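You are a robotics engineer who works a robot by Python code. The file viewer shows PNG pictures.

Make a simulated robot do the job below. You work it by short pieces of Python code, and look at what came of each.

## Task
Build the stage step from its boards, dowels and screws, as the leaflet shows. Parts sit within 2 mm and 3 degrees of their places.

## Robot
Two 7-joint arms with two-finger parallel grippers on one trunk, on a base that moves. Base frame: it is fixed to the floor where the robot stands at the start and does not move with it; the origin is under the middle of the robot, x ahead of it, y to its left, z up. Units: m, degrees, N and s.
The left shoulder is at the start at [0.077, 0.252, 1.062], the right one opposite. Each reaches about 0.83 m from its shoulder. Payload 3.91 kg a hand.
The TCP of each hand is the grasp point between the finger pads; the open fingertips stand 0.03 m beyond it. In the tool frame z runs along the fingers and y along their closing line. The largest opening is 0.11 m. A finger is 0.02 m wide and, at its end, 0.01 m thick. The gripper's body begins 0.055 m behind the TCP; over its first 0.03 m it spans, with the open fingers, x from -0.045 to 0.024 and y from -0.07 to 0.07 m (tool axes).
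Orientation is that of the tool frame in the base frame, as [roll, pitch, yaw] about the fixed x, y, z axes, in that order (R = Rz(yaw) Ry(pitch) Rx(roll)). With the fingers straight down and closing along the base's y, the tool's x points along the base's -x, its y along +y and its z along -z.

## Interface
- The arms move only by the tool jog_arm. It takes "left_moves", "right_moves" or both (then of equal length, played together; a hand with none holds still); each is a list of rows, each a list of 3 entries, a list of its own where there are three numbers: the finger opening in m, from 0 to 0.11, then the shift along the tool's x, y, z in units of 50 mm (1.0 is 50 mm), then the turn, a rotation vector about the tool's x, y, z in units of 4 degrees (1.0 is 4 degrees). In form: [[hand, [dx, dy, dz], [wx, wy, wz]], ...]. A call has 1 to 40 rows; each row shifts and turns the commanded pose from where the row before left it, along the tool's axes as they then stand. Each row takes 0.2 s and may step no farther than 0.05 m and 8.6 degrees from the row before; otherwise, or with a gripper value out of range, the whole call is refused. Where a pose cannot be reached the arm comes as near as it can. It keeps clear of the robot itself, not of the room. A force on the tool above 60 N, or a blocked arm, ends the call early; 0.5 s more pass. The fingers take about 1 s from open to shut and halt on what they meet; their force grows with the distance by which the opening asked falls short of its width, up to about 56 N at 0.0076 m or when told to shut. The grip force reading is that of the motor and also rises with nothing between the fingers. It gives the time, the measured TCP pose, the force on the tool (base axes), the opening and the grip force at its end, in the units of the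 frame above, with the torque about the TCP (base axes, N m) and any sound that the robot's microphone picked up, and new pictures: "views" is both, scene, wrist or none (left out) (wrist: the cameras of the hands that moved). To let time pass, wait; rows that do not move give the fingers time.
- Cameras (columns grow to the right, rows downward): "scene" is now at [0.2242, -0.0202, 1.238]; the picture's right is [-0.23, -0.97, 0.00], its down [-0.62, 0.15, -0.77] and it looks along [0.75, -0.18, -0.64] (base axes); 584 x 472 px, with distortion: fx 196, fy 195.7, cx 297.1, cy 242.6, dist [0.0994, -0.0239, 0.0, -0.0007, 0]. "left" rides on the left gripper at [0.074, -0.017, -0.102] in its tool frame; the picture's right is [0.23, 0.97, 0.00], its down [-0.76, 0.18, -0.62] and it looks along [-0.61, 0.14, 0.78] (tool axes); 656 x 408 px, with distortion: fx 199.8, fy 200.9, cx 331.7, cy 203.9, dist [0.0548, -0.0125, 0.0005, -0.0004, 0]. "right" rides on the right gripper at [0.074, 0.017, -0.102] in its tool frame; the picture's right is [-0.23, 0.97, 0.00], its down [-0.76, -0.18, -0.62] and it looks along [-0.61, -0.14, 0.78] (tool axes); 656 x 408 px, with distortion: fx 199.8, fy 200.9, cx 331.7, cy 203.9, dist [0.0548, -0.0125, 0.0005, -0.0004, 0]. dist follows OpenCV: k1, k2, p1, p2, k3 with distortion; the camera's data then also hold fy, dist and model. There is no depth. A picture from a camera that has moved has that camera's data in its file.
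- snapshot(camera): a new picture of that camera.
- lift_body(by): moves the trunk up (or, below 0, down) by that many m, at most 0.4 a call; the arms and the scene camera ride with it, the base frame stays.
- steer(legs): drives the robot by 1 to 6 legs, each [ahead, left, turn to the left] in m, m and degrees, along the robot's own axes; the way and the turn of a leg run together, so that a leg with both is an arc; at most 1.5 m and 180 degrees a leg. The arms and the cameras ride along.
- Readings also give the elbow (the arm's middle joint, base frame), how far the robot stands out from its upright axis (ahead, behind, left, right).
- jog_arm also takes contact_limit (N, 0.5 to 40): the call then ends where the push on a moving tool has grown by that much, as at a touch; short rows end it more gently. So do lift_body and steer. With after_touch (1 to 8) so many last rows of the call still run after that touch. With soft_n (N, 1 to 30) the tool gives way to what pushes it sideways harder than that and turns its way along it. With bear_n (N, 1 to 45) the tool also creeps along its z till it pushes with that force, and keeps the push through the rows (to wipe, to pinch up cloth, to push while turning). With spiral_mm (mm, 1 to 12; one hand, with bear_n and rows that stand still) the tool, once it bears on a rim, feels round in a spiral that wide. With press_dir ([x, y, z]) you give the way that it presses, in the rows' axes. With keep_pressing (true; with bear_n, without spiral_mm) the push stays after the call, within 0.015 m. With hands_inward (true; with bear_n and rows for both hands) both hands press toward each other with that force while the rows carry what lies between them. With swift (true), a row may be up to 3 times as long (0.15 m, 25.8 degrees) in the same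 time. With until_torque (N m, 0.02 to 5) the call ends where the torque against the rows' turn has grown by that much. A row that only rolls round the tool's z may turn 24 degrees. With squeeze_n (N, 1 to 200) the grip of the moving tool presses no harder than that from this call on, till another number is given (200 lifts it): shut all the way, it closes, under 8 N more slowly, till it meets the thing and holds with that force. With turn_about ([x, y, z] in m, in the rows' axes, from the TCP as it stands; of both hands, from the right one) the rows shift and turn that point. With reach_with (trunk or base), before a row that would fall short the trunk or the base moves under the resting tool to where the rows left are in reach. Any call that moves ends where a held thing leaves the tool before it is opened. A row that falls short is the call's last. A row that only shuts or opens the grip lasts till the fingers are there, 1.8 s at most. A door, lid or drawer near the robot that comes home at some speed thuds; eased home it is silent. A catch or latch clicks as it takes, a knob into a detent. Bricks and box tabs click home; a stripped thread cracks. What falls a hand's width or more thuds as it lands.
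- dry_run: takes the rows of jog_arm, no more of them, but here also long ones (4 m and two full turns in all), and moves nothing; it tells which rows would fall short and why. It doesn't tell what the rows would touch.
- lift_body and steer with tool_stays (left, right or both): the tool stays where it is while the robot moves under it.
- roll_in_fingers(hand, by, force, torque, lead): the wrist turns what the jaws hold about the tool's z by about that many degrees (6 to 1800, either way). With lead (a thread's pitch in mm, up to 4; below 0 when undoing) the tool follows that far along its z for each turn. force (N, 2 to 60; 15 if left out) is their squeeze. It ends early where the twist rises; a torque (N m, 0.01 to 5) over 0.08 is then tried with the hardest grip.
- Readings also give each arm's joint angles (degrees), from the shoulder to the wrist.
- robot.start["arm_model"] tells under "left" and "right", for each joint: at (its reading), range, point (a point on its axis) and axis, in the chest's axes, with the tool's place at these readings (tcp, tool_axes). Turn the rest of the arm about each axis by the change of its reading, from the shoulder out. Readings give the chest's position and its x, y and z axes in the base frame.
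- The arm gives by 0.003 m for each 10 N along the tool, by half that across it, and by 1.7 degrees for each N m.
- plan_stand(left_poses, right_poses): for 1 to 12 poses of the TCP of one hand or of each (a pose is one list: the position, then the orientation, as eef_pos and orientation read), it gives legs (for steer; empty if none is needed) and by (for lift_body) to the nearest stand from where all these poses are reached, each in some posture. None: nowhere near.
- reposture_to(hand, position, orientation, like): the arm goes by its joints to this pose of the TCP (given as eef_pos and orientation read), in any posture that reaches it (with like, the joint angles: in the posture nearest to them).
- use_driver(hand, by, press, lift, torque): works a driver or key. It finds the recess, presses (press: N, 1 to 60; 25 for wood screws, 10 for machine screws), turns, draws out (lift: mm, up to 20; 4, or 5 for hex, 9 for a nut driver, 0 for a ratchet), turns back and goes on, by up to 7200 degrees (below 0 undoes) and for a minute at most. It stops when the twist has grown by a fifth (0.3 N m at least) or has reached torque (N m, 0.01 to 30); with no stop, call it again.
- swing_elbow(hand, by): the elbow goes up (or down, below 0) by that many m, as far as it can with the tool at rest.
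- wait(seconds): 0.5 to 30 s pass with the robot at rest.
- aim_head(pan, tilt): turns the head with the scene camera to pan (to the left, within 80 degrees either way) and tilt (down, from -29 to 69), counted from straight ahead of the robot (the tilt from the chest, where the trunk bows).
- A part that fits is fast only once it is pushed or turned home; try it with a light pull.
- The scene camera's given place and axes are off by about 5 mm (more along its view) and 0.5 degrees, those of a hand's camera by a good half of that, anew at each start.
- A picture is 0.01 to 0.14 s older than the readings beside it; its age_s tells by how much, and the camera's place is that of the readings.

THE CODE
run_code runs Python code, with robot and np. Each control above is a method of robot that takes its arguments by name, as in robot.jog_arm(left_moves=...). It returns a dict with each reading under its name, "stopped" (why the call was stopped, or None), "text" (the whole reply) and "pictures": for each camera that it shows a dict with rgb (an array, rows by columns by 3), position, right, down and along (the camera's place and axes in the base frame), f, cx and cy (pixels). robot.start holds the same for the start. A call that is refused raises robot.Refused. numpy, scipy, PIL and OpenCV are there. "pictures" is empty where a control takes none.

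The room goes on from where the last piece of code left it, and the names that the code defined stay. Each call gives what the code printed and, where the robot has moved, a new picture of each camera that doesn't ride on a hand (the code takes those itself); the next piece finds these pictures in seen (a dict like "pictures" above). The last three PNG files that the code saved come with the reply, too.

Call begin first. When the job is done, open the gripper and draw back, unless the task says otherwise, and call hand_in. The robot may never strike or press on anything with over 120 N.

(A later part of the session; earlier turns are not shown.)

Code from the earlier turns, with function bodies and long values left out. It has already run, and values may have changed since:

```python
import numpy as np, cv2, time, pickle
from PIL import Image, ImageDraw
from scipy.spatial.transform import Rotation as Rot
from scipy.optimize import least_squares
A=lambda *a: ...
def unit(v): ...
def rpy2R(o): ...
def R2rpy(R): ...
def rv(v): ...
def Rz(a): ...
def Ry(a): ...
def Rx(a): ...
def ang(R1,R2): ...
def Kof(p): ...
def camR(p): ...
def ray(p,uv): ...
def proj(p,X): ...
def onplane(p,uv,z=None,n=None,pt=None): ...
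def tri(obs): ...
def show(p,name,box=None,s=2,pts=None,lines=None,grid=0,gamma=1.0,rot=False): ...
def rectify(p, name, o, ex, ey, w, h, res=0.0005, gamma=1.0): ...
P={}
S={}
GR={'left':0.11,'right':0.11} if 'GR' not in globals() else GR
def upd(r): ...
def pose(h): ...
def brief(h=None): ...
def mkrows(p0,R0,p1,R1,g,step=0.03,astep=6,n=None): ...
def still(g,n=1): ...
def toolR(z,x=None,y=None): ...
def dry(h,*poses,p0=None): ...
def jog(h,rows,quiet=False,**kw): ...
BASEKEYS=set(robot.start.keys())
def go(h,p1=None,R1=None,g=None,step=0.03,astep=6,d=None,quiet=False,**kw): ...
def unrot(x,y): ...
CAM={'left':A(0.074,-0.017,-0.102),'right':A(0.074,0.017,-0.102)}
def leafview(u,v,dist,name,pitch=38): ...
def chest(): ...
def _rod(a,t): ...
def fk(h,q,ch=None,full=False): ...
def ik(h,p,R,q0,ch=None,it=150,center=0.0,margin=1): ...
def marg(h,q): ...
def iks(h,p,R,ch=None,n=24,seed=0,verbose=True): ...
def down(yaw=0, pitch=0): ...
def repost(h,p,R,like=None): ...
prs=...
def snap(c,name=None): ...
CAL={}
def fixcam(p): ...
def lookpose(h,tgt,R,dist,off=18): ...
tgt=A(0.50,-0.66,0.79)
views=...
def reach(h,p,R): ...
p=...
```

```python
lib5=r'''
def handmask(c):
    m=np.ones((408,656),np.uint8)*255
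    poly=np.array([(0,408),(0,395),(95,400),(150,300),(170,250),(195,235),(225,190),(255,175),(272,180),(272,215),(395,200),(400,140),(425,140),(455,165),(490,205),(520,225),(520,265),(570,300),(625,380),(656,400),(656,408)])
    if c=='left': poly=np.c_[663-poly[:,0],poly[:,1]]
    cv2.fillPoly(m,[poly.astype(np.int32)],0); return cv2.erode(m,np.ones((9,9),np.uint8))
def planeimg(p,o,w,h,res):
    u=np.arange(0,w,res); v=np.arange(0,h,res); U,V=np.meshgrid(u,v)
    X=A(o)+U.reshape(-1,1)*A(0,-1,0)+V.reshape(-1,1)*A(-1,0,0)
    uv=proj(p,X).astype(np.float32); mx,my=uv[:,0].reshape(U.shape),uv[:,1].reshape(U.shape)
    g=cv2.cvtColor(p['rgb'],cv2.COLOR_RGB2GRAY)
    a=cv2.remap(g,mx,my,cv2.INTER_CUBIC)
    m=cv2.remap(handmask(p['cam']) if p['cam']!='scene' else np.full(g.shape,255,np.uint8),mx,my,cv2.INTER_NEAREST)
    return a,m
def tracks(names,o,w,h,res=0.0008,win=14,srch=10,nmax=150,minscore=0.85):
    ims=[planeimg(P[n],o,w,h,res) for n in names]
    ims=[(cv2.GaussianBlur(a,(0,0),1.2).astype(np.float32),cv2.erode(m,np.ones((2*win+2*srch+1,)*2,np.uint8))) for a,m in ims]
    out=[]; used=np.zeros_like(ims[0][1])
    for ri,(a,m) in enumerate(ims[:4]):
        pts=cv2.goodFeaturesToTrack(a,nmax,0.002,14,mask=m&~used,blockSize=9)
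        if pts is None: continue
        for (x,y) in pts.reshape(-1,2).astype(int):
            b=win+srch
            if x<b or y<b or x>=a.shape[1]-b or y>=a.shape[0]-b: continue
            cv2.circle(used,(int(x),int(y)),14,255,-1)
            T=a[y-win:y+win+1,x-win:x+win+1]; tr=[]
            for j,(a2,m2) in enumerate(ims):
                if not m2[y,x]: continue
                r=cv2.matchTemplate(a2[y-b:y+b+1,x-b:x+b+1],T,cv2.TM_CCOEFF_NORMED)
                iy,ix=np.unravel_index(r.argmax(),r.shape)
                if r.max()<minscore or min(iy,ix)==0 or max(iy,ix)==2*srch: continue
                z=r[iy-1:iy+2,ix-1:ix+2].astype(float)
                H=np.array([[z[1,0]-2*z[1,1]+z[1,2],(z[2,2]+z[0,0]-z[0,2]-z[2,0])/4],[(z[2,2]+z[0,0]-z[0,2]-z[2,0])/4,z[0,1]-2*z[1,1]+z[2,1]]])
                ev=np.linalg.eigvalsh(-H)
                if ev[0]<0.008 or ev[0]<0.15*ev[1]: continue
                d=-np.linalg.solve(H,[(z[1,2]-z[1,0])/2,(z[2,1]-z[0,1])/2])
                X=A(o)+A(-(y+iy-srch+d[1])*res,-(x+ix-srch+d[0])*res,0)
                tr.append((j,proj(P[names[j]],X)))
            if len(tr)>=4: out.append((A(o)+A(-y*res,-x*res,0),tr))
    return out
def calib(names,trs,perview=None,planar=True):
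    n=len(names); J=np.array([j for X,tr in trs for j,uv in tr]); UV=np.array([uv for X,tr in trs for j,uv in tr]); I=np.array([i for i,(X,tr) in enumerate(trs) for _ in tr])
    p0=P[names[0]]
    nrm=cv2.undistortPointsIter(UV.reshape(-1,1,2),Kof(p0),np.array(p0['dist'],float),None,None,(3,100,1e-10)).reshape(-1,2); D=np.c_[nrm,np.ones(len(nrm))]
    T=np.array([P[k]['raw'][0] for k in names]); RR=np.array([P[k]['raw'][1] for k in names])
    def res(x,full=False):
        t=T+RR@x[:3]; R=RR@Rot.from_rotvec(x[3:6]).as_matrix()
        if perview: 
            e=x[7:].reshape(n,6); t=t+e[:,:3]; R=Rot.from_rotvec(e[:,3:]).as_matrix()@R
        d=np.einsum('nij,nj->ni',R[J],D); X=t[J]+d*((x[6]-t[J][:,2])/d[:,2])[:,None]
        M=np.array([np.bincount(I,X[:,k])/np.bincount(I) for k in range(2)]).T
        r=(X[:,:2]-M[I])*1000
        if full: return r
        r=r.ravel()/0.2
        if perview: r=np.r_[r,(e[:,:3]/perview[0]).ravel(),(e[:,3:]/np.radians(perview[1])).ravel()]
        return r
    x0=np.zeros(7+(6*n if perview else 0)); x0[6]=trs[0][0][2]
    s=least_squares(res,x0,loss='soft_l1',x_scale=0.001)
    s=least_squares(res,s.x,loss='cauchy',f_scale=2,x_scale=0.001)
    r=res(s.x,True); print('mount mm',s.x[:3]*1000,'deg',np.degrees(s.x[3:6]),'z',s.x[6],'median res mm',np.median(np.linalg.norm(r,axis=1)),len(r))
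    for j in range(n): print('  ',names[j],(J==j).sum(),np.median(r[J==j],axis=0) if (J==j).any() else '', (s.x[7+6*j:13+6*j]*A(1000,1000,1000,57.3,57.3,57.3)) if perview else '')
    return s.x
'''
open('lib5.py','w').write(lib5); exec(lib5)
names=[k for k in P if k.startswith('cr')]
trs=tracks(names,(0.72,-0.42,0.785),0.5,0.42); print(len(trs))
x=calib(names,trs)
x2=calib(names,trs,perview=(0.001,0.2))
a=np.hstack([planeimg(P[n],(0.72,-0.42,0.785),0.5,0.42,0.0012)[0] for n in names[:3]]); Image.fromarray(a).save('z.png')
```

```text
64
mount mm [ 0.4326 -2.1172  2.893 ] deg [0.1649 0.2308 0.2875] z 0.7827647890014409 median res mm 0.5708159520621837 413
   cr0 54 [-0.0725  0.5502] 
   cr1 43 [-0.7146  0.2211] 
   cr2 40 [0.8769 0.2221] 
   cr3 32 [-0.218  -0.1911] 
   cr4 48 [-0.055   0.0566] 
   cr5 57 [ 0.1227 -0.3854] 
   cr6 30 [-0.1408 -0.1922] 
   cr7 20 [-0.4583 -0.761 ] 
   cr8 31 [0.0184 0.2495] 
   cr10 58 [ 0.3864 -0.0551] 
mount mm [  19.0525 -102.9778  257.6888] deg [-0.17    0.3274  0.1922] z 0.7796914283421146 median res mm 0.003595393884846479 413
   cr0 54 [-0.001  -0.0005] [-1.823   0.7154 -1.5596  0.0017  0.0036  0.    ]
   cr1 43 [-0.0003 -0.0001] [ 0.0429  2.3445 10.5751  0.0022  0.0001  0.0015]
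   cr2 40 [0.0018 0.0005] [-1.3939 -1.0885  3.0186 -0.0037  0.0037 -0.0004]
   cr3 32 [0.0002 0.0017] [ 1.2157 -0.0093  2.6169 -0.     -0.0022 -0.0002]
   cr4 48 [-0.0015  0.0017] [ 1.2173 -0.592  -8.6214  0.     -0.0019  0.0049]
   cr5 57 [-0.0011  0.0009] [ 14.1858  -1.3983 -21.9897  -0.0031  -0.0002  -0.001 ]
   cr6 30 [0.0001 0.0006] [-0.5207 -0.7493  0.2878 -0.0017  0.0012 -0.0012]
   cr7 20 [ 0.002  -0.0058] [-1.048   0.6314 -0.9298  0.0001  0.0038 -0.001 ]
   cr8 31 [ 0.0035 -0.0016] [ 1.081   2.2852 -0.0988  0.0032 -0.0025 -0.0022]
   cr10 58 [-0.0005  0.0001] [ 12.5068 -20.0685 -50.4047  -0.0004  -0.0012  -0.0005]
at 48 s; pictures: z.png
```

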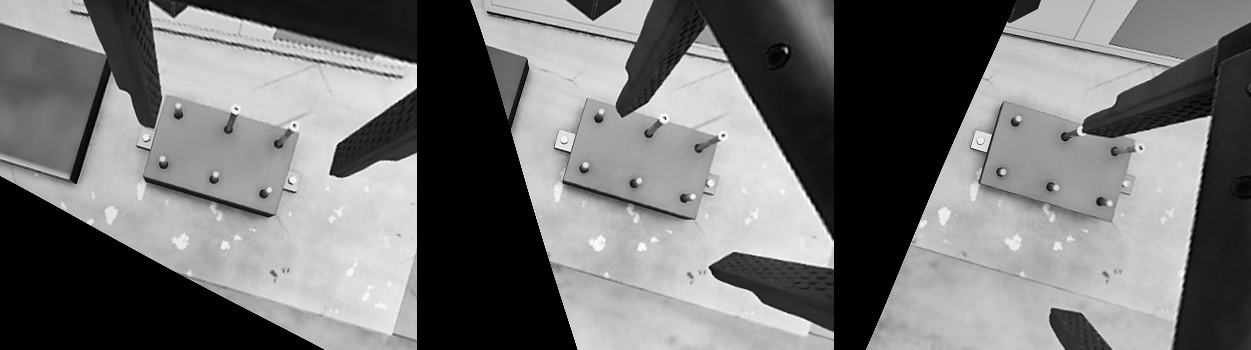

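```python
lib5=lib5.replace("r=(X[:,:2]-M[I])*1000","r=(X[:,:2]-M[I])*1000*(0.27/np.linalg.norm(X-t[J],axis=1))[:,None]")
open('lib5.py','w').write(lib5); exec(lib5)
x=calib(names,trs)
x2=calib(names,trs,perview=(0.001,0.2))
Mt=np.mean([P[n]['tool'][1].T@(P[n]['raw'][0]-P[n]['tool'][0]) for n in names],0)
MR=Rot.from_matrix([P[n]['tool'][1].T@P[n]['raw'][1] for n in names]).mean().as_matrix()
print(Mt,MR.T)
n2=[]
for n in names:
    q=dict(P[n]); tp,tR=q['tool']; q['raw']=(tp+tR@Mt,tR@MR); P['T'+n]=q; n2.append('T'+n)
    print(n,(P[n]['raw'][0]-q['raw'][0])*1000, Rot.from_matrix(P[n]['raw'][1]@q['raw'][1].T).as_rotvec(degrees=True))
x3=calib(n2,trs)
x4=calib(n2,trs,perview=(0.001,0.2))
```

```text
mount mm [ 0.7512 -0.2722 -1.6693] deg [0.1784 0.081  0.3148] z 0.7827421912894376 median res mm 0.5202743551027499 413
   cr0 54 [-0.1187  0.4939] 
   cr1 43 [-0.7229  0.1837] 
   cr2 40 [0.7474 0.1544] 
   cr3 32 [-0.1889 -0.1952] 
   cr4 48 [-0.0655  0.1131] 
   cr5 57 [ 0.152  -0.3618] 
   cr6 30 [-0.1583 -0.1517] 
   cr7 20 [-0.4781 -0.7145] 
   cr8 31 [0.0128 0.2556] 
   cr10 58 [ 0.431  -0.0856] 
mount mm [ 1.0597 -1.1643 -4.909 ] deg [-0.1933 -0.0814  0.4234] z 0.7828584967435657 median res mm 0.13067426524533385 413
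   cr0 54 [-0.0174  0.0016] [ 0.1682 -0.2738 -0.3494 -0.0871  0.0192 -0.0505]
   cr1 43 [-0.0211 -0.0145] [ 0.4248 -0.3113 -0.0661 -0.0177 -0.0153  0.0717]
   cr2 40 [0.0226 0.0231] [-0.443   0.0434  0.6142 -0.0397  0.0603 -0.0297]
   cr3 32 [ 0.009  -0.0081] [ 0.5772 -0.7981  1.9512  0.1975  0.0051 -0.0636]
   cr4 48 [0.0008 0.0181] [-0.6368  0.0827 -0.5139 -0.0692  0.0304  0.1539]
   cr5 57 [-0.016   0.0059] [-0.5864  0.558  -0.131  -0.0816 -0.099   0.0529]
   cr6 30 [-0.0158 -0.003 ] [-0.0007  0.3675 -0.8008  0.0336 -0.0374 -0.0866]
   cr7 20 [-0.0095 -0.0086] [ 1.3813  1.373   0.0688 -0.0922  0.2352 -0.0045]
   cr8 31 [ 0.0128 -0.0015] [ 0.0617 -0.4386  0.2981  0.0131  0.1005 -0.0544]
   cr10 58 [-0.006  -0.0033] [-0.6152 -0.2568 -0.216   0.0608  0.0568 -0.0348]
[ 0.0739  0.017  -0.1038] [[-0.2274  0.9738 -0.    ]
 [-0.7617 -0.1779 -0.623 ]
 [-0.6067 -0.1417  0.7822]]
cr0 [-2.1301  1.6967 -0.1515] [-0.0369  0.028  -0.0366]
cr1 [-1.6292  0.082  -0.3693] [ 0.0944  0.0638 -0.0398]
cr2 [-1.7009 -0.7824 -0.4095] [-0.081   0.018   0.0317]
cr3 [-1.3894  0.4739 -1.0192] [-0.2551  0.0824 -0.0509]
cr4 [-1.126   0.0857  0.6071] [-0.1136 -0.1341  0.0305]
cr5 [1.4981 0.6811 0.4303] [-0.0004 -0.0138 -0.0933]
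cr6 [-1.8605  0.3227  1.6658] [-0.1325 -0.0801 -0.0271]
cr7 [-1.3733  0.1722  1.0478] [-0.1279  0.0684  0.102 ]
cr8 [-1.7596  1.2049 -1.232 ] [-0.1423 -0.0855  0.0629]
cr10 [ 0.2786 -0.5893  0.0402] [0.1205 0.0749 0.0088]
mount mm [ -1.9428   3.387  -17.2812] deg [-0.1293  0.5715  0.0748] z 0.7787411096554469 median res mm 0.7020497574885302 413
   Tcr0 54 [ 0.8226 -0.2937] 
   Tcr1 43 [-0.0161 -0.3603] 
   Tcr2 40 [0.904 0.731] 
   Tcr3 32 [0.1557 0.3405] 
   Tcr4 48 [-0.5374 -0.1388] 
   Tcr5 57 [-0.4032  0.1544] 
   Tcr6 30 [-0.2043  0.6634] 
   Tcr7 20 [-0.5895  0.1642] 
   Tcr8 31 [-0.9224 -0.0898] 
   Tcr10 58 [ 0.2259 -0.4454] 
mount mm [ 0.9954 -0.6826 -6.418 ] deg [-0.1606 -0.0442  0.3897] z 0.7804417774948532 median res mm 0.13266013944139327 413
   Tcr0 54 [-0.0183 -0.0054] [-0.6349  0.7949 -0.5636 -0.075   0.1226 -0.0773]
   Tcr1 43 [-0.0208 -0.0128] [-0.0738 -0.2506 -0.6882  0.0745  0.0617  0.0365]
   Tcr2 40 [0.0263 0.0237] [-0.7116 -0.5475  0.1357 -0.1112  0.0836  0.0018]
   Tcr3 32 [ 0.0121 -0.0037] [ 0.4571 -0.9784  0.9247  0.0447  0.0667 -0.1203]
   Tcr4 48 [-0.0025  0.0199] [-0.3993  1.0295 -0.1839 -0.1862 -0.0812  0.1885]
   Tcr5 57 [-0.018   0.0045] [ 0.5098  0.3689 -0.2657 -0.0487 -0.1535 -0.0235]
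   Tcr6 30 [-0.0068  0.0068] [-0.4356 -0.3798  0.5372 -0.0428 -0.0237 -0.0973]
   Tcr7 20 [-0.0089 -0.002 ] [ 1.1592  0.5162  0.845  -0.1765  0.2313  0.0899]
   Tcr8 31 [ 0.0114 -0.0007] [ 0.0978 -0.2005 -1.0562 -0.009   0.0374  0.003 ]
   Tcr10 58 [-0.0072 -0.0063] [ 0.2056 -0.2335  0.2984  0.1819  0.0621 -0.0026]
at 48 s; pictures: none, as the robot has not moved
```

```python
def campose(h,p):
    t,R=p['raw']; Rt=R@MR.T; return t-Rt@Mt,Rt
go('right',(0.47,-0.64,0.95),down(-15,5))
seq=[[0,0,0]]*3+[[0.02,0,0]]*3+[[-0.02,0,0]]*3+[[0,0.2,0],[0,-0.2,0],[0,0,0.2],[0,0,-0.2]]
tn=[]
for i,d in enumerate(seq):
    jog('right',[[0.11,d,[0,0,0]]]+still(0.11,2),quiet=True); p=snap('right',f'n{i}'); tn.append(f'n{i}')
    print(d,pose('right')[0]*1000,S['right_orientation'],campose('right',p)[0]*1000,fk('right',S['right_joint angles'])[0]*1000,S['chest position'])
trs2=tracks(tn,(0.72,-0.42,0.783),0.5,0.42)
for j in range(len(tn)):
    dd=[onplane(P[tn[j]],dict(tr)[j],0.783)-onplane(P[tn[0]],dict(tr)[0],0.783) for X,tr in trs2 if j in dict(tr) and 0 in dict(tr)]
    print(j,np.median(dd,0)*1000)
```

```text
right at [ 0.471  -0.6397  0.9497] err mm [ 1.   0.3 -0.3] deg 0.33 F [-0.2, -0.4, -0.7] w 0.1097 q [114, 80, -67, 75, 84, -100, 9] {"right joints allow a turn about the tool's z of": [160.0, -180.0]}
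[0, 0, 0] [ 470.7 -639.9  949.5] [-180.0, 4.7, 164.9] [ 470.9613 -638.5016  950.8587] [ 469.7838 -640.1301  949.8192] [0.0584, -0.0007, 1.0758]
[0, 0, 0] [ 470.7 -639.9  949.6] [-180.0, 4.7, 164.9] [ 470.9602 -638.5174  950.9641] [ 469.7838 -640.1301  949.8192] [0.0584, -0.0007, 1.0758]
[0, 0, 0] [ 470.7 -639.9  949.6] [-180.0, 4.7, 164.9] [ 470.9633 -638.5192  950.9671] [ 469.7838 -640.1301  949.8192] [0.0584, -0.0007, 1.0758]
[0.02, 0, 0] [ 470.  -639.   950.9] [-180.0, 4.7, 164.9] [ 470.8878 -637.3678  949.766 ] [ 468.8565 -639.8223  950.1545] [0.0584, -0.0007, 1.0758]
[0.02, 0, 0] [ 469.3 -638.6  951.4] [-180.0, 4.7, 164.9] [ 467.8647 -638.7334  949.5579] [ 467.6439 -639.4905  949.4062] [0.0584, -0.0007, 1.0758]
[0.02, 0, 0] [ 466.7 -638.1  950. ] [-180.0, 4.7, 164.9] [ 467.5434 -637.2697  949.7937] [ 466.8484 -639.4782  950.3484] [0.0584, -0.0007, 1.0758]
[-0.02, 0, 0] [ 469.  -639.1  950.8] [179.9, 4.7, 164.9] [ 468.823  -638.8694  950.8788] [ 467.4645 -639.7645  949.9469] [0.0584, -0.0007, 1.0758]
[-0.02, 0, 0] [ 469.9 -639.7  951.3] [-180.0, 4.7, 164.9] [ 468.7865 -638.0935  950.8445] [ 468.9538 -639.8387  949.4103] [0.0584, -0.0007, 1.0758]
[-0.02, 0, 0] [ 470.8 -638.6  949.3] [179.9, 4.7, 164.9] [ 471.0187 -638.6156  948.9151] [ 470.2749 -640.1284  950.2785] [0.0584, -0.0007, 1.0758]
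[0, 0.2, 0] [ 473.5 -630.3  950.6] [-180.0, 4.7, 164.9] [ 472.7451 -629.032   951.0417] [ 472.2027 -630.8579  949.6766] [0.0584, -0.0008, 1.0758]
[0, -0.2, 0] [ 470.1 -639.7  950.8] [179.9, 4.7, 164.9] [ 469.9229 -640.279   950.4047] [ 469.0806 -640.5849  950.5202] [0.0584, -0.0006, 1.0758]
[0, 0, 0.2] [ 471.3 -639.   941.8] [-180.0, 4.7, 164.9] [ 472.0673 -640.2733  942.6754] [ 470.5868 -640.3988  941.1777] [0.0584, -0.0007, 1.0758]
[0, 0, -0.2] [ 469.4 -640.6  951. ] [-180.0, 4.7, 164.9] [ 468.893  -639.4393  950.0432] [ 468.5546 -641.2484  949.6293] [0.0584, -0.0007, 1.0758]
0 [0. 0. 0.]
1 [-0.0112 -0.0315  0.    ]
2 [-0.0234 -0.0662  0.    ]
3 [0.6055 1.647  0.    ]
4 [-0.9229 -0.2584  0.    ]
5 [-0.1618  1.2133  0.    ]
6 [ 0.0326 -0.8172  0.    ]
7 [-1.6614  0.2364  0.    ]
8 [-0.3415  1.111   0.    ]
9 [-0.4425  0.5424  0.    ]
10 [-0.0511  0.054   0.    ]
11 [ 1.0869 -1.0597  0.    ]
12 [-0.9508  0.5511  0.    ]
at 59 s; pictures: scene
```

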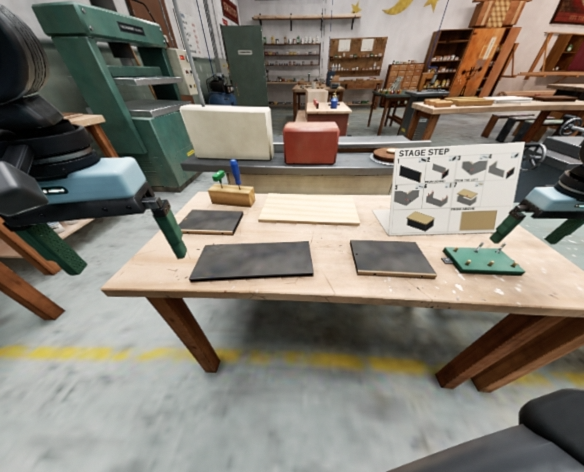

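```python
LOG=[]
def snap(c,name=None):
    p=robot.snapshot(camera=c)['pictures'][c]
    p=dict(p); p['cam']=c; p['raw']=(A(p['position']).copy(),camR(p).copy())
    p['S']={k:v for k,v in S.items() if k not in('text','arm_model')}
    if c!='scene': p['tool']=pose(c); p['fk']=fk(c,S[c+'_joint angles'])
    p['base']=list(S['robot x, y, heading'])
    LOG.append({k:v for k,v in p.items() if k!='rgb'})
    fixcam(p)
    if name: P[name]=p
    return p
go('right',(0.40,-0.55,1.0),down(-15,5))
R=toolR([-0.45,0.45,-0.75],x=[0.3,-0.6,-0.5])
print(reach('right',(0.33,-0.45,0.98),R))
R=down(100,25)
print(reach('right',(0.33,-0.45,0.98),R))
r=robot.aim_head(pan=0,tilt=69); upd(r); show(r['pictures']['scene'],'z')
```

```text
right at [ 0.4028 -0.5493  0.999 ] err mm [ 2.8  0.7 -1. ] deg 0.31 F [1.0, -0.9, -0.1] w 0.1097 q [114, 90, -61, 104, 93, -106, 28] {"right joints allow a turn about the tool's z of": [140.0, -200.0]}
(True, 'every row is in reach')
(True, 'every row is in reach')
at 62 s; pictures: scene, z.png
```

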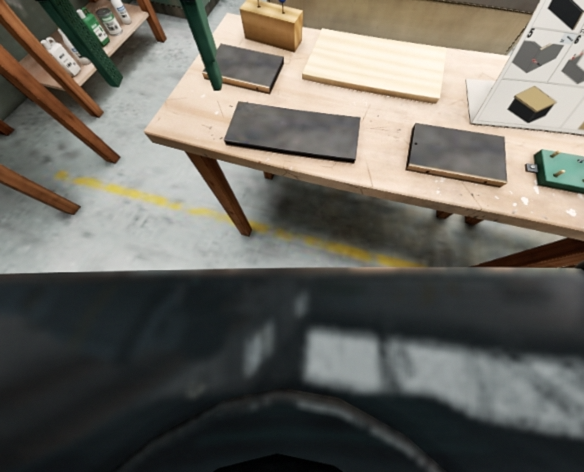

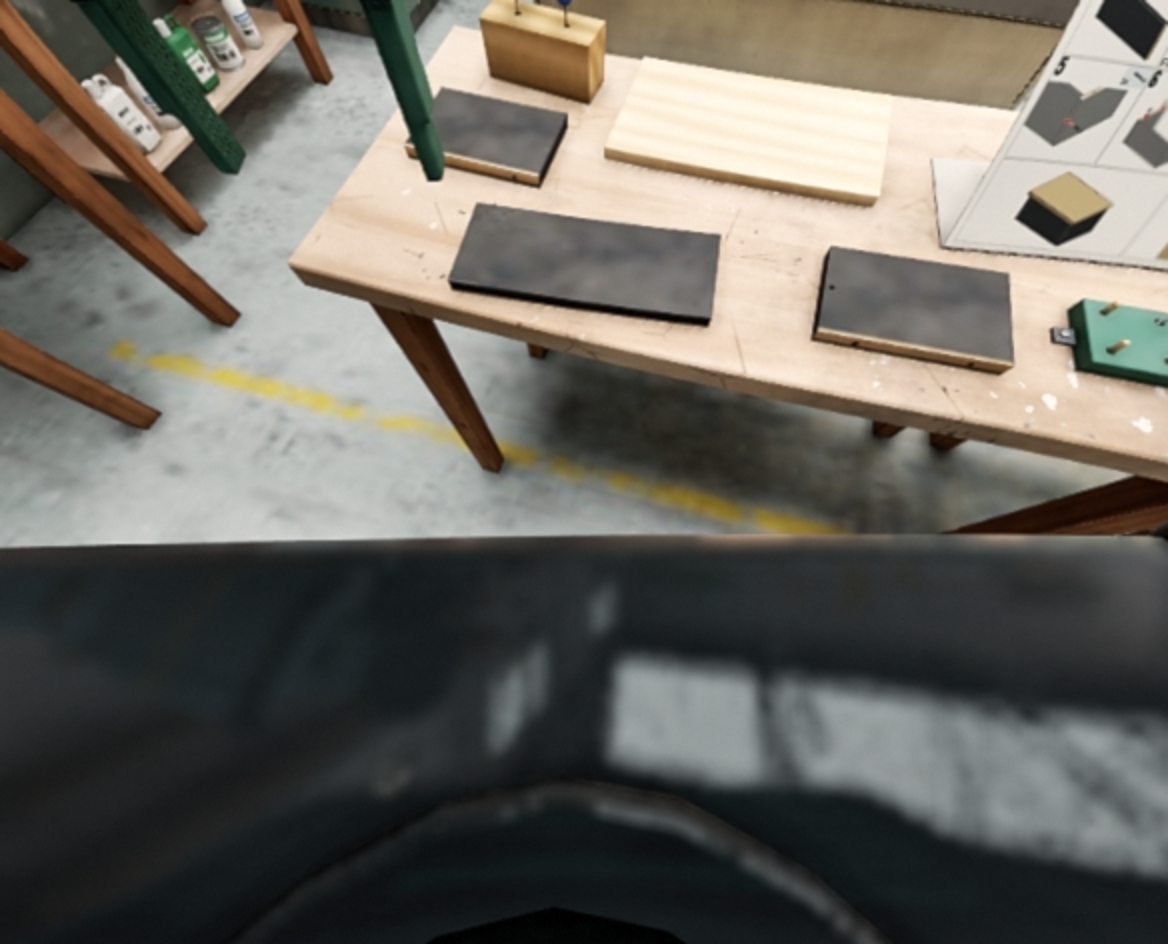

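```python
upd(robot.aim_head(pan=-13,tilt=45))
go('right',(0.36,-0.50,0.98),down(110,15))
p=snap('right','b1'); show(p,'b1',rot=True)
go('right',(0.25,-0.55,0.98),down(100,10))
p=snap('right','b2'); show(p,'b2',rot=True)
```

```text
right at [ 0.3576 -0.5011  0.9796] err mm [-2.4 -1.1 -0.4] deg 0.39 F [1.0, 0.1, -0.9] w 0.1097 q [107, 94, -59, 106, 112, -106, -93] {"right joints allow a turn about the tool's z of": [260.0, -80.0]}
right at [ 0.2467 -0.5495  0.9787] err mm [-3.3  0.5 -1.3] deg 0.41 F [0.3, -0.4, 0.1] w 0.1097 q [110, 118, -65, 117, 111, -101, -97] {"right joints allow a turn about the tool's z of": [300.0, -80.0]}
at 69 s; pictures: scene, b1.png, b2.png
```

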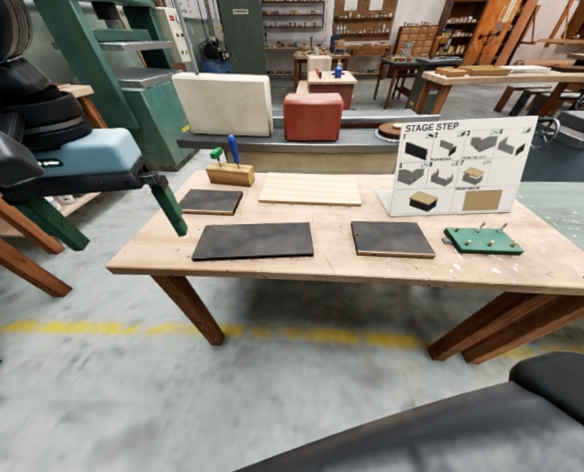

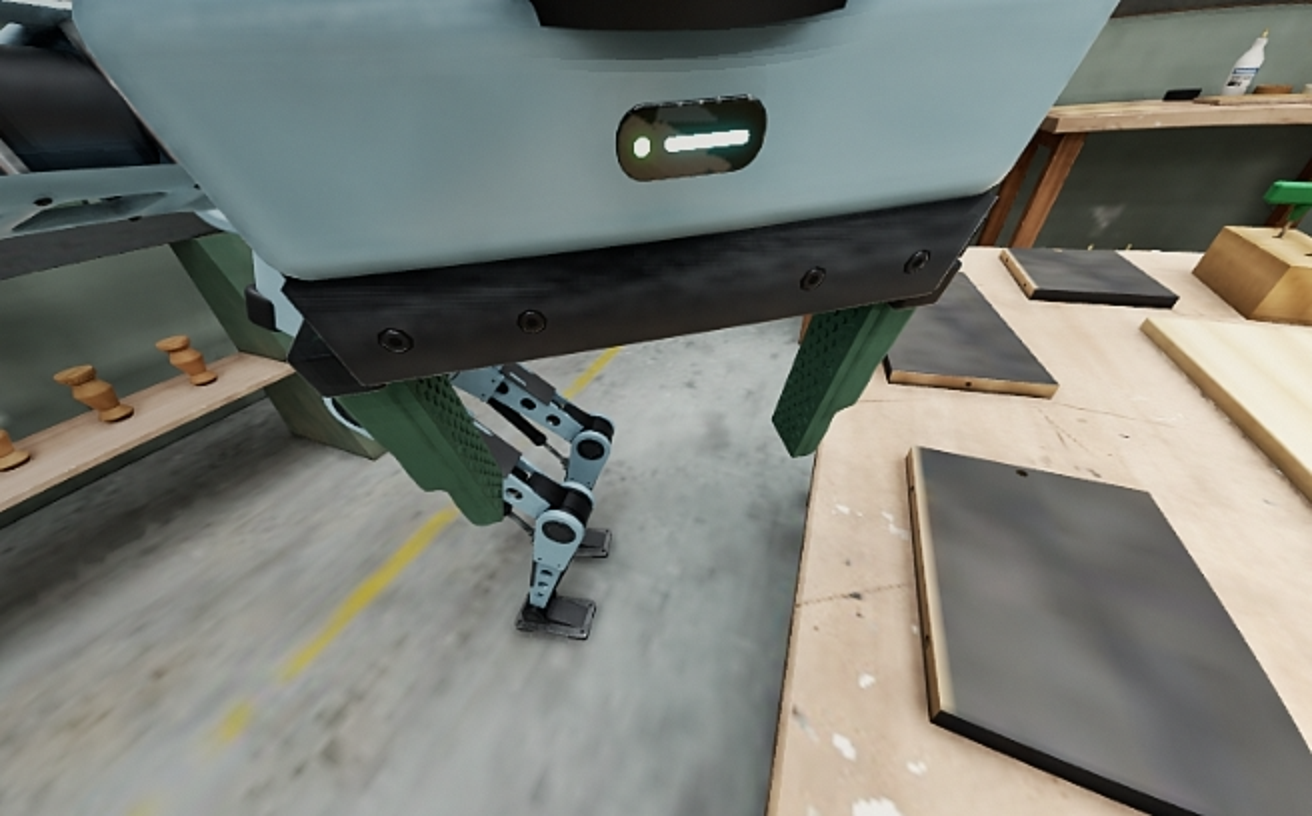

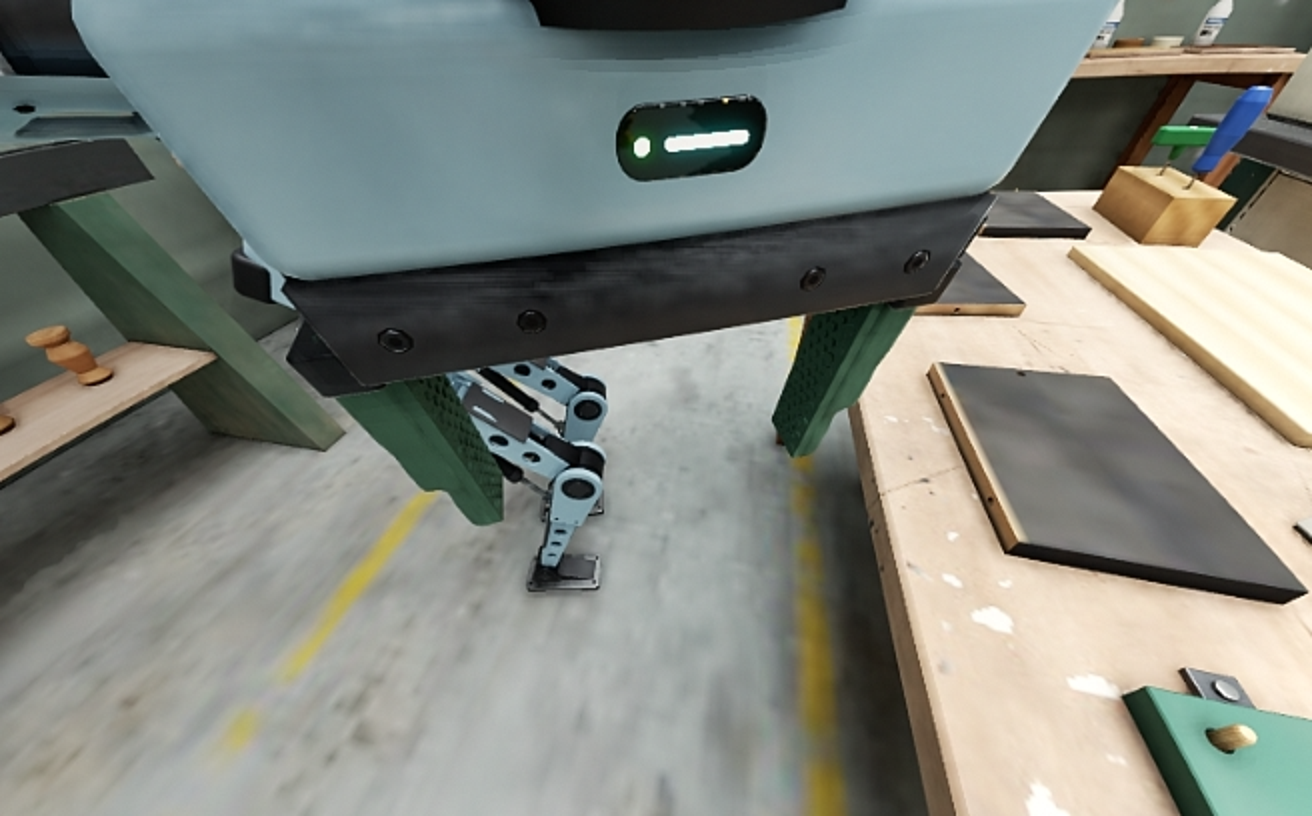

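```python
upd(robot.wait(seconds=0.5))
print(tri([(P['b1'],unrot(592,520)),(P['b2'],unrot(603,480))]), tri([(P['b1'],unrot(590,630)),(P['b2'],unrot(599,588))]))
E=[onplane(P['b1'],unrot(*q),0.783) for q in [(818,460),(798,604),(770,810)]]+[onplane(P['b2'],unrot(*q),0.783) for q in [(858,405),(885,492),(956,810)]]+[onplane(P['t1'],unrot(*q),0.783) for q in [(1304,742),(1125,810)]]+[onplane(P['left0'],(q[0]/2,q[1]/2),0.783) for q in [(215,135),(780,415)]]
E=np.array(E); print(E)
c=E.mean(0); d=np.linalg.svd(E-c)[2][0]; d*=np.sign(d[1]); print(np.degrees(np.arctan2(-d[0],d[1])), (E-c)@np.cross(d,[0,0,1]), c@np.cross(d,[0,0,1]))
```

```text
(array([ 0.1457, -0.0758,  0.3548]), [[-0.0, -1.0], [0.2, 0.9]]) (array([ 0.0867, -0.109 , -0.0841]), [[0.1, -2.0], [0.2, 1.8]])
[[ 0.4839 -0.304   0.783 ]
 [ 0.4423 -0.4457  0.783 ]
 [ 0.4116 -0.5474  0.783 ]
 [ 0.4662 -0.34    0.783 ]
 [ 0.4411 -0.4461  0.783 ]
 [ 0.3835 -0.6268  0.783 ]
 [ 0.3195 -0.8895  0.783 ]
 [ 0.3476 -0.7917  0.783 ]
 [ 0.5169 -0.194   0.783 ]
 [ 0.6782  0.3518  0.783 ]]
-16.176344854650623 [ 0.0002 -0.0003 -0.0014 -0.0068 -0.0013 -0.0063  0.0054  0.0052  0.0012  0.0041] 0.5492303018895947
at 69 s; pictures: scene
```

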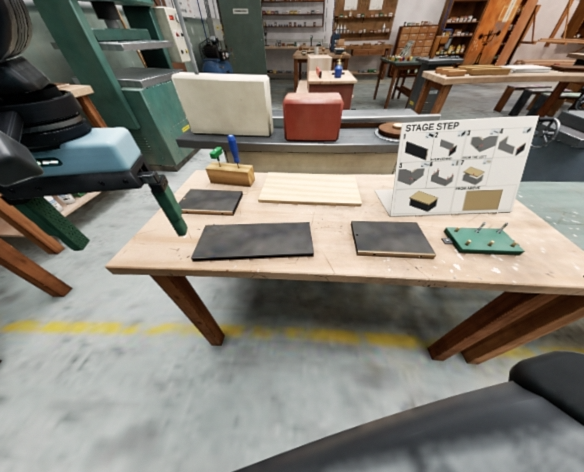

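```python
lib6=r'''
WR=Rz(16.2)   # base -> table frame
def upd(r):
    for k,v in r.items():
        if k not in('pictures',): S[k]=v
    return r
def rawpose(h): return WR@A(S[h+'_eef_pos']), WR@rpy2R(S[h+'_orientation'])
def chest():
    M=A(S['chest axes']).T; U,_,Vt=np.linalg.svd(M); return WR@A(S['chest position']), WR@U@Vt
def pose(h):
    p,R=rawpose(h); pf,Rf=fk(h,S[h+'_joint angles'])
    return 0.5*(p+pf) if np.linalg.norm(p-pf)<0.004 else p, R
def force(h): return WR@A(S[h+'_ft_force'])
def torque(h): return WR@A(S[h+'_torque'])
def basepose():
    x,y,a=S['robot x, y, heading']; q=WR@A(x,y,0); return A(q[0],q[1],a+16.2)
def wrap(p,c):
    p=dict(p); p['cam']=c
    t,R=WR@A(p['position']),WR@camR(p); p['position']=t; p['right'],p['down'],p['along']=R.T
    p['raw']=(t.copy(),R.copy())
    p['S']={k:v for k,v in S.items() if k not in('text','arm_model')}
    if c!='scene': p['tool']=rawpose(c); p['fk']=fk(c,S[c+'_joint angles'])
    p['base']=basepose()
    LOG.append({k:v for k,v in p.items() if k!='rgb'})
    fixcam(p); return p
def snap(c,name=None):
    p=wrap(robot.snapshot(camera=c)['pictures'][c],c)
    if name: P[name]=p
    return p
def repost(h,p,R,like=None):
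    kw={} if like is None else dict(like=[float(x) for x in like])
    r=robot.reposture_to(hand=h,position=(WR.T@A(p)).tolist(),orientation=R2rpy(WR.T@R).tolist(),**kw); upd(r)
    pp,RR=pose(h); extra={k:v for k,v in r.items() if k not in BASEKEYS}
    print('repost',h,r['stopped'],pp,'deg %.2f'%ang(R,RR),np.round(S[h+'_joint angles']).astype(int).tolist(),extra); return r
def drive(u,v,a,**kw):
    b=basepose(); da=a-b[2]; d=Rz(-b[2])@A(u-b[0],v-b[1],0)
    legs=[]
    if np.linalg.norm(d)>0.003: legs.append([float(d[0]),float(d[1]),0.])
    if abs(da)>0.3:
        if kw.pop('turnfirst',False):
            d=Rz(-a)@A(u-b[0],v-b[1],0); legs=[[0.,0.,float(da)]]+([[float(d[0]),float(d[1]),0.]] if legs else [])
        else: legs.append([0.,0.,float(da)])
    kw.pop('turnfirst',None)
    r=robot.steer(legs=legs,**kw); upd(r); extra={k:v for k,v in r.items() if k not in BASEKEYS}
    print('drive',r['stopped'],basepose(),extra); return r
def lift(by,**kw):
    r=robot.lift_body(by=float(by),**kw); upd(r); extra={k:v for k,v in r.items() if k not in BASEKEYS}
    print('lift',r['stopped'],chest()[0],'bow %.1f'%np.degrees(np.arcsin(-chest()[1][2,0])),S['trunk travel left (down, up)'],extra); return r
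def st(h=None):
    for h in ([h] if h else ['left','right']):
        p,R=pose(h); print(h,'p',p,'x',np.round(R[:,0],3),'z',np.round(R[:,2],3),'F',np.round(force(h),1),'T',np.round(torque(h),2),'w',S[h+'_gripper_width'],'gf',S[h+'_finger_force'],'q',np.round(S[h+'_joint angles']).astype(int).tolist(),'elb',np.round(WR@A(S[h+'_elbow']),2))
def extras(r): return {k:v for k,v in r.items() if k not in BASEKEYS and 'allow a turn' not in k}
def go(h,p1=None,R1=None,g=None,step=0.03,astep=6,d=None,quiet=False,**kw):
    p0,R0=pose(h)
    if d is not None: p1=p0+A(d)
    p1=p0 if p1 is None else A(p1); R1=R0 if R1 is None else R1
    g=GR[h] if g is None else g
    rows=mkrows(p0,R0,p1,R1,g,step,astep)
    while rows:
        r=jog(h,rows[:40],quiet=True,**kw); rows=rows[40:]
        if r['stopped'] or any('out of reach' in k for k in r): break
    p,R=pose(h)
    if not quiet or any('out of reach' in k for k in r):
        print(h,'at',p,'err',np.round((p-p1)*1000,1),'%.1fdeg'%ang(R,R1),'F',np.round(force(h),1),'w',S[h+'_gripper_width'],'q',np.round(S[h+'_joint angles']).astype(int).tolist(),extras(r) or '')
    return r
def jog(h,rows,quiet=False,**kw):
    r=robot.jog_arm(**{h+'_moves':rows},**kw); upd(r); GR[h]=rows[-1][0]
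    if not quiet or r['stopped']: print('  jog',h,'stopped:',r['stopped'],extras(r) or '')
    return r
def head(pan,tilt,name=None):
    r=robot.aim_head(pan=pan,tilt=tilt); upd(r); return snap('scene',name)
'''
open('lib6.py','w').write(lib6); exec(lib6)
# convert the stored pictures to the table frame
for k,p in list(P.items()):
    if k.startswith('Tcr'): del P[k]; continue
    t,R=WR@A(p['position']),WR@camR(p); p['position']=t; p['right'],p['down'],p['along']=R.T; p['raw']=(t.copy(),R.copy())
    for kk in ('tool','fk'):
        if kk in p: p[kk]=(WR@p[kk][0],WR@p[kk][1])
    p.setdefault('cam','scene' if k.startswith('scene') else 'left' if k.startswith('left') else 'right')
LOG=[]
go('right',(0.36,-0.38,1.02),down(10,15))
st(); print(basepose())
drive(0.15,0.15,0,turnfirst=True)
st()
p=head(0,50,'s1'); show(p,'z')
```

```text
right at [ 0.3625 -0.3799  1.0198] err [ 2.5  0.1 -0.2] 0.4deg F [-0.   0.7  0.2] w 0.1097 q [96, 134, -45, 140, 116, -78, 20] 
left p [0.4128 0.2796 1.0695] x [-0.96  -0.279  0.   ] z [ 0. -0. -1.] F [ 1.2  0.9 -0.5] T [ 0.02 -0.04 -0.01] w 0.11 gf 0.1 q [131, 32, -67, 101, 104, -116, 73] elb [0.24 0.49 1.12]
right p [ 0.3625 -0.3799  1.0198] x [-0.953 -0.161 -0.257] z [ 0.253  0.045 -0.966] F [-0.   0.7  0.2] T [0.01 0.02 0.01] w 0.1097 gf 0.2 q [96, 134, -45, 140, 116, -78, 20] elb [ 0.04 -0.52  1.18]
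[-0.0009  0.0035 16.1   ]
drive None [ 0.1551  0.1449 -0.3   ] {}
left p [0.6294 0.2957 1.0696] x [-1.     0.005  0.002] z [-0.002 -0.002 -1.   ] F [-0.4 -0.2  0.4] T [ 0.02 -0.01  0.  ] w 0.11 gf 0.0 q [131, 32, -67, 101, 104, -116, 73] elb [0.52 0.55 1.12]
right p [ 0.3938 -0.321   1.0207] x [-0.96   0.113 -0.255] z [ 0.254 -0.028 -0.967] F [-0.3  1.  -0.2] T [0.02 0.03 0.01] w 0.1097 gf 0.1 q [97, 134, -45, 140, 116, -78, 20] elb [ 0.04 -0.36  1.18]
at 77 s; pictures: scene, z.png
```

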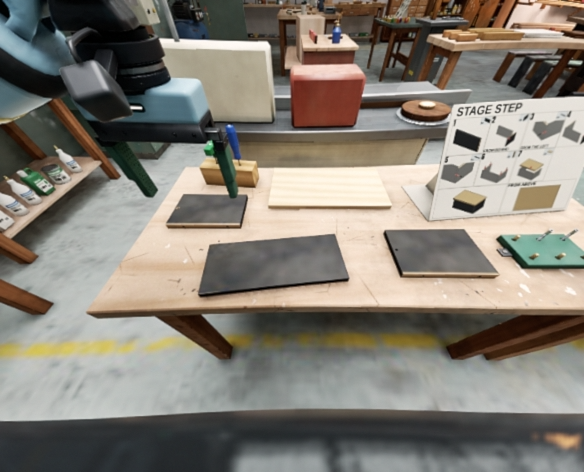

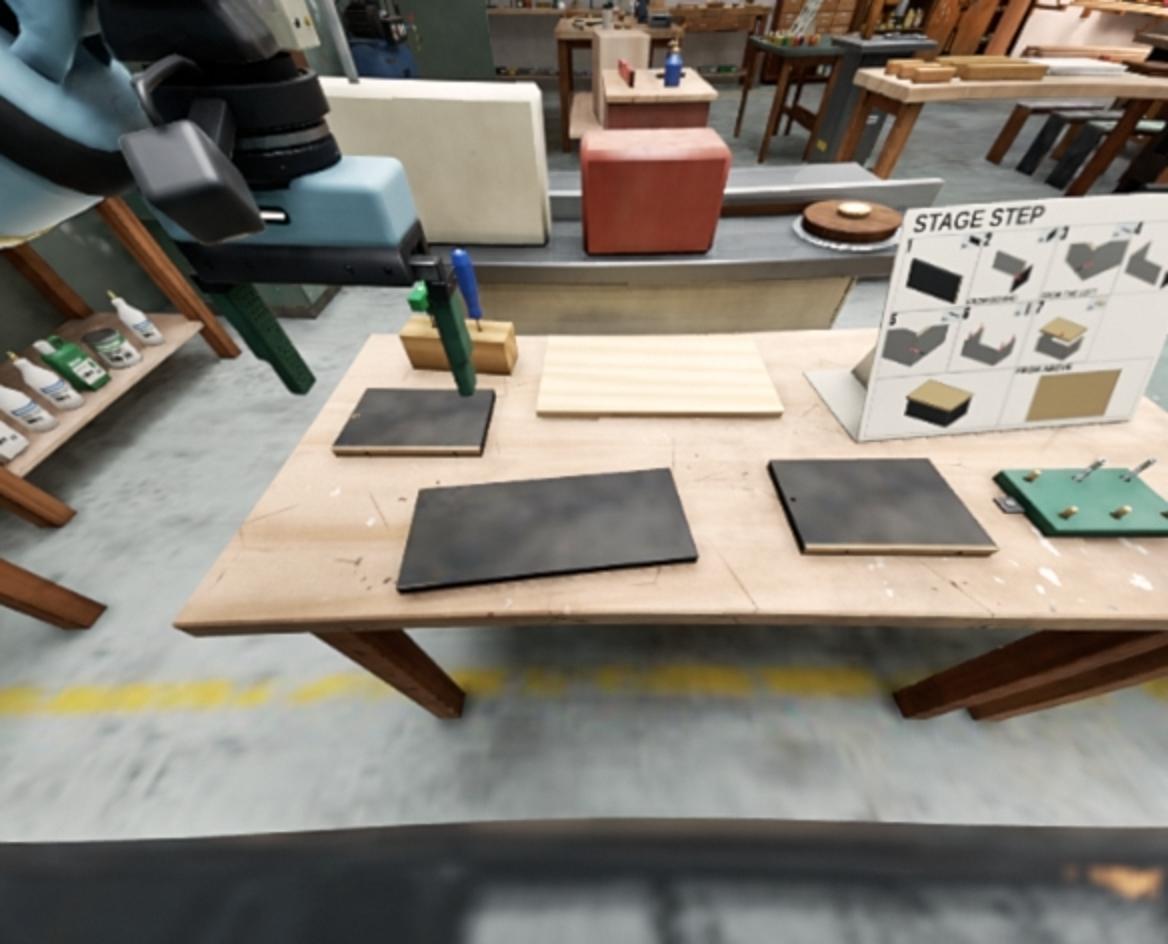

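```python
iks('left',A(0.66,0.35,0.97),down(0,10))
print(reach('left',(0.66,0.35,0.97),down(0,10)))
for name,z in [('s1',0.8)]:
    p=P[name]
    for k,uv in dict(F1=(398,586),F2=(420,489),F3=(668,467),F4=(696,556),A1=(803,544),A2=(768,460),A3=(930,458),A4=(996,547),B1=(333,447),B2=(368,388),B3=(495,390),B4=(483,448),T1=(538,409),T2=(548,336),T3=(751,335),T4=(782,408)).items():
        print(k,onplane(p,(uv[0]/2-.25,uv[1]/2-.25),z))
```

```text
left [134, 47, -88, 112, -88, 92, -114] marg 23 elbow [0.48 0.62 1.12]
    left [133, 47, -87, 112, 92, -93, 66] marg 22 elbow [0.48 0.62 1.11]
    left [-24, 137, 64, 112, 103, -76, 63] marg 10 elbow [0.46 0.6  1.2 ]
    left [-23, 137, 63, 112, -76, 75, -117] marg 10 elbow [0.46 0.6  1.2 ]
(True, 'every row is in reach')
F1 [0.5801 0.3662 0.8   ]
F2 [0.7232 0.3823 0.8   ]
F3 [0.7625 0.0339 0.8   ]
F4 [0.6146 0.0191 0.8   ]
A1 [ 0.6321 -0.1134  0.8   ]
A2 [ 0.7749 -0.1131  0.8   ]
A3 [ 0.7755 -0.335   0.8   ]
A4 [ 0.6299 -0.3295  0.8   ]
B1 [0.805  0.5279 0.8   ]
B2 [0.949  0.5283 0.8   ]
B3 [0.9478 0.3147 0.8   ]
B4 [0.8037 0.3112 0.8   ]
T1 [0.8965 0.2357 0.8   ]
T2 [1.1264 0.2338 0.8   ]
T3 [ 1.1209 -0.1752  0.8   ]
T4 [ 0.8928 -0.1685  0.8   ]
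at 77 s; pictures: scene
```

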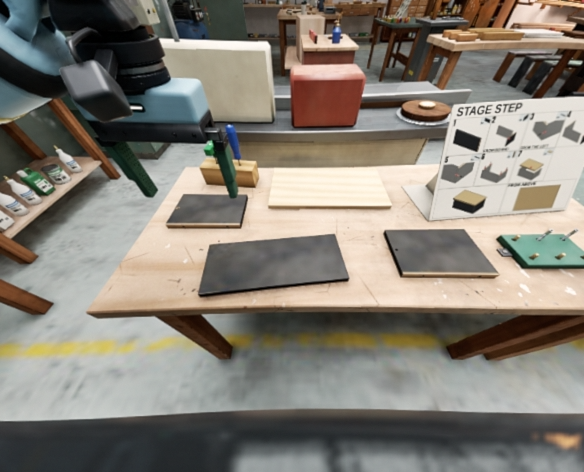

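```python
tgt=A(0.66,0.44,0.783)
views=[(0,10,0,0.27),(45,10,0,0.25),(90,0,0,0.27),(130,-10,0,0.27),(60,20,-15,0.25),(0,30,15,0.30),(-40,20,0,0.27),(-80,0,0,0.24),(-80,25,0,0.34),(-30,10,15,0.33),(0,15,-20,0.26),(0,10,0,0.37),(0,10,0,0.21)]
for i,(yaw,pit,rol,dist) in enumerate(views):
    R=down(yaw,pit)@Rx(rol); p1=lookpose('left',tgt,R,dist)
    ok,t=reach('left',p1,R)
    if not ok or p1[2]<0.87: print(i,'skip',p1,t[:120]); continue
    go('left',p1,R); upd(robot.wait(seconds=0.5)); p=snap('left',f'cl{i}')
    tp,tR=p['tool']; fp,fR=p['fk']
    print('   mount',tR.T@(p['position']-tp)*1000,Rot.from_matrix(tR.T@camR(p)).as_rotvec(degrees=True),'| fk',fR.T@(p['position']-fp)*1000,Rot.from_matrix(fR.T@camR(p)).as_rotvec(degrees=True))
show(P['cl0'],'z',rot=True)
```

```text
left at [0.623  0.4562 0.9356] err [-0.9 -0.8  1.9] 0.3deg F [-0.1  0.6 -0.2] w 0.11 q [129, 67, -87, 121, 89, -91, 55] 
   mount [  74.0255  -16.0617 -102.3548] [-32.5418 -25.721   73.8739] | fk [  74.8957  -16.2915 -101.7235] [-32.4594 -25.6493  73.7093]
left at [0.6299 0.4344 0.9153] err [ 0.9  1.3 -0.8] 0.5deg F [ 0.1 -0.8  0.3] w 0.11 q [126, 58, -87, 119, 85, -97, 105] 
   mount [  74.8602  -17.0468 -102.8325] [-32.5791 -25.7255  73.6512] | fk [  74.4597  -17.2275 -101.9062] [-32.4385 -25.7944  73.7793]
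left at [0.6442 0.431  0.9371] err [ 1.2  0.4 -0.6] 0.6deg F [-0.6 -0.4  0.5] w 0.11 q [126, 57, -84, 109, 96, -98, 144] 
   mount [  73.1698  -16.624  -101.1609] [-32.607  -25.7176  73.7272] | fk [  71.5908  -15.6007 -100.486 ] [-32.6237 -25.7854  73.749 ]
left at [0.6357 0.4429 0.9371] err [0.  0.3 0. ] 2.9deg F [ 1.   0.1 -0.9] w 0.11 q [170, 56, -138, 115, 111, -65, 172] 
   mount [  72.2597  -17.9714 -102.6507] [-32.4437 -25.6923  73.7922] | fk [  72.1828  -18.0945 -101.6957] [-32.4157 -25.7358  73.8111]
left at [0.6511 0.3878 0.9089] err [-0.4 -0.1 -0.3] 0.1deg F [0.3 0.9 0.4] w 0.11 q [148, 33, -120, 105, 100, -94, 127] 
   mount [  73.1466  -16.4817 -102.5222] [-32.6582 -25.8998  73.7311] | fk [  72.9157  -17.2007 -103.3289] [-32.5592 -25.7965  73.7145]
left at [0.5571 0.5052 0.924 ] err [-0.4  1.3  0.8] 0.3deg F [-0.1  0.1  0.1] w 0.11 q [147, 99, -108, 139, 84, -64, 38] 
   mount [  72.7142  -16.8759 -103.1168] [-32.5125 -25.9629  73.7324] | fk [  73.9699  -15.6296 -103.8131] [-32.4222 -25.7873  73.6496]
left at [0.6232 0.4911 0.9264] err [-0.4 -1.6  1.2] 0.5deg F [ 0.9 -0.  -0.6] w 0.11 q [144, 78, -106, 120, 96, -72, 2] 
   mount [  74.4891  -17.764  -100.6993] [-32.539  -25.8249  73.7605] | fk [  75.4852  -18.3696 -101.7131] [-32.4367 -25.7762  73.748 ]
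left at [0.677  0.4444 0.9072] err [ 0.3  1.3 -2.1] 0.2deg F [ 0.5 -0.4 -0.4] w 0.11 q [143, 53, -112, 102, 101, -83, -33] 
   mount [ 73.7896 -16.5248 -99.672 ] [-32.5492 -25.9059  73.7314] | fk [  74.1507  -16.6338 -101.5787] [-32.4909 -25.9577  73.8144]
left at [0.6547 0.5643 0.9704] err [-1.   1.5 -0.1] 0.2deg F [-0.2 -0.8  0.5] w 0.11 q [142, 75, -102, 93, 118, -85, -61] 
   mount [  73.3481  -17.0176 -101.5488] [-32.6246 -25.7556  73.6257] | fk [  73.5314  -16.6006 -102.2501] [-32.571  -25.8009  73.6844]
left at [0.6442 0.5299 0.9769] err [ 2.6 -2.9  1.6] 0.5deg F [-0.2  0.8  0. ] w 0.11 q [146, 72, -104, 99, 114, -88, -3] 
   mount [  74.7693  -17.4755 -102.3104] [-32.5238 -25.7665  73.7891] | fk [  75.0268  -17.2039 -102.4262] [-32.5025 -25.6792  73.7891]
left at [0.6168 0.4059 0.9178] err [-0.3 -0.4 -1.1] 0.2deg F [ 0.6 -0.1  0.3] w 0.11 q [149, 47, -116, 126, 82, -91, 79] 
   mount [  73.9519  -16.108  -102.122 ] [-32.5899 -25.8805  73.7763] | fk [  74.2352  -15.7479 -102.0825] [-32.5265 -25.8845  73.8484]
left at [0.5759 0.458  1.0242] err [-1.   1.   2.1] 0.3deg F [0.8 0.7 0.4] w 0.11 q [154, 69, -97, 125, 104, -96, 56] 
   mount [  74.0953  -16.4374 -104.0456] [-32.6331 -25.8128  73.7278] | fk [  74.3823  -17.2282 -101.7305] [-32.6447 -25.818   73.7702]
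left at [0.6533 0.4577 0.8793] err [ 1.3  0.7 -1.5] 0.3deg F [ 0.1  0.1 -0.8] w 0.11 q [136, 63, -106, 115, 86, -78, 53] 
   mount [  74.9241  -15.8233 -102.3609] [-32.5415 -25.7535  73.6608] | fk [  73.588   -16.9861 -103.031 ] [-32.4428 -25.7347  73.777 ]
at 112 s; pictures: scene, z.png
```

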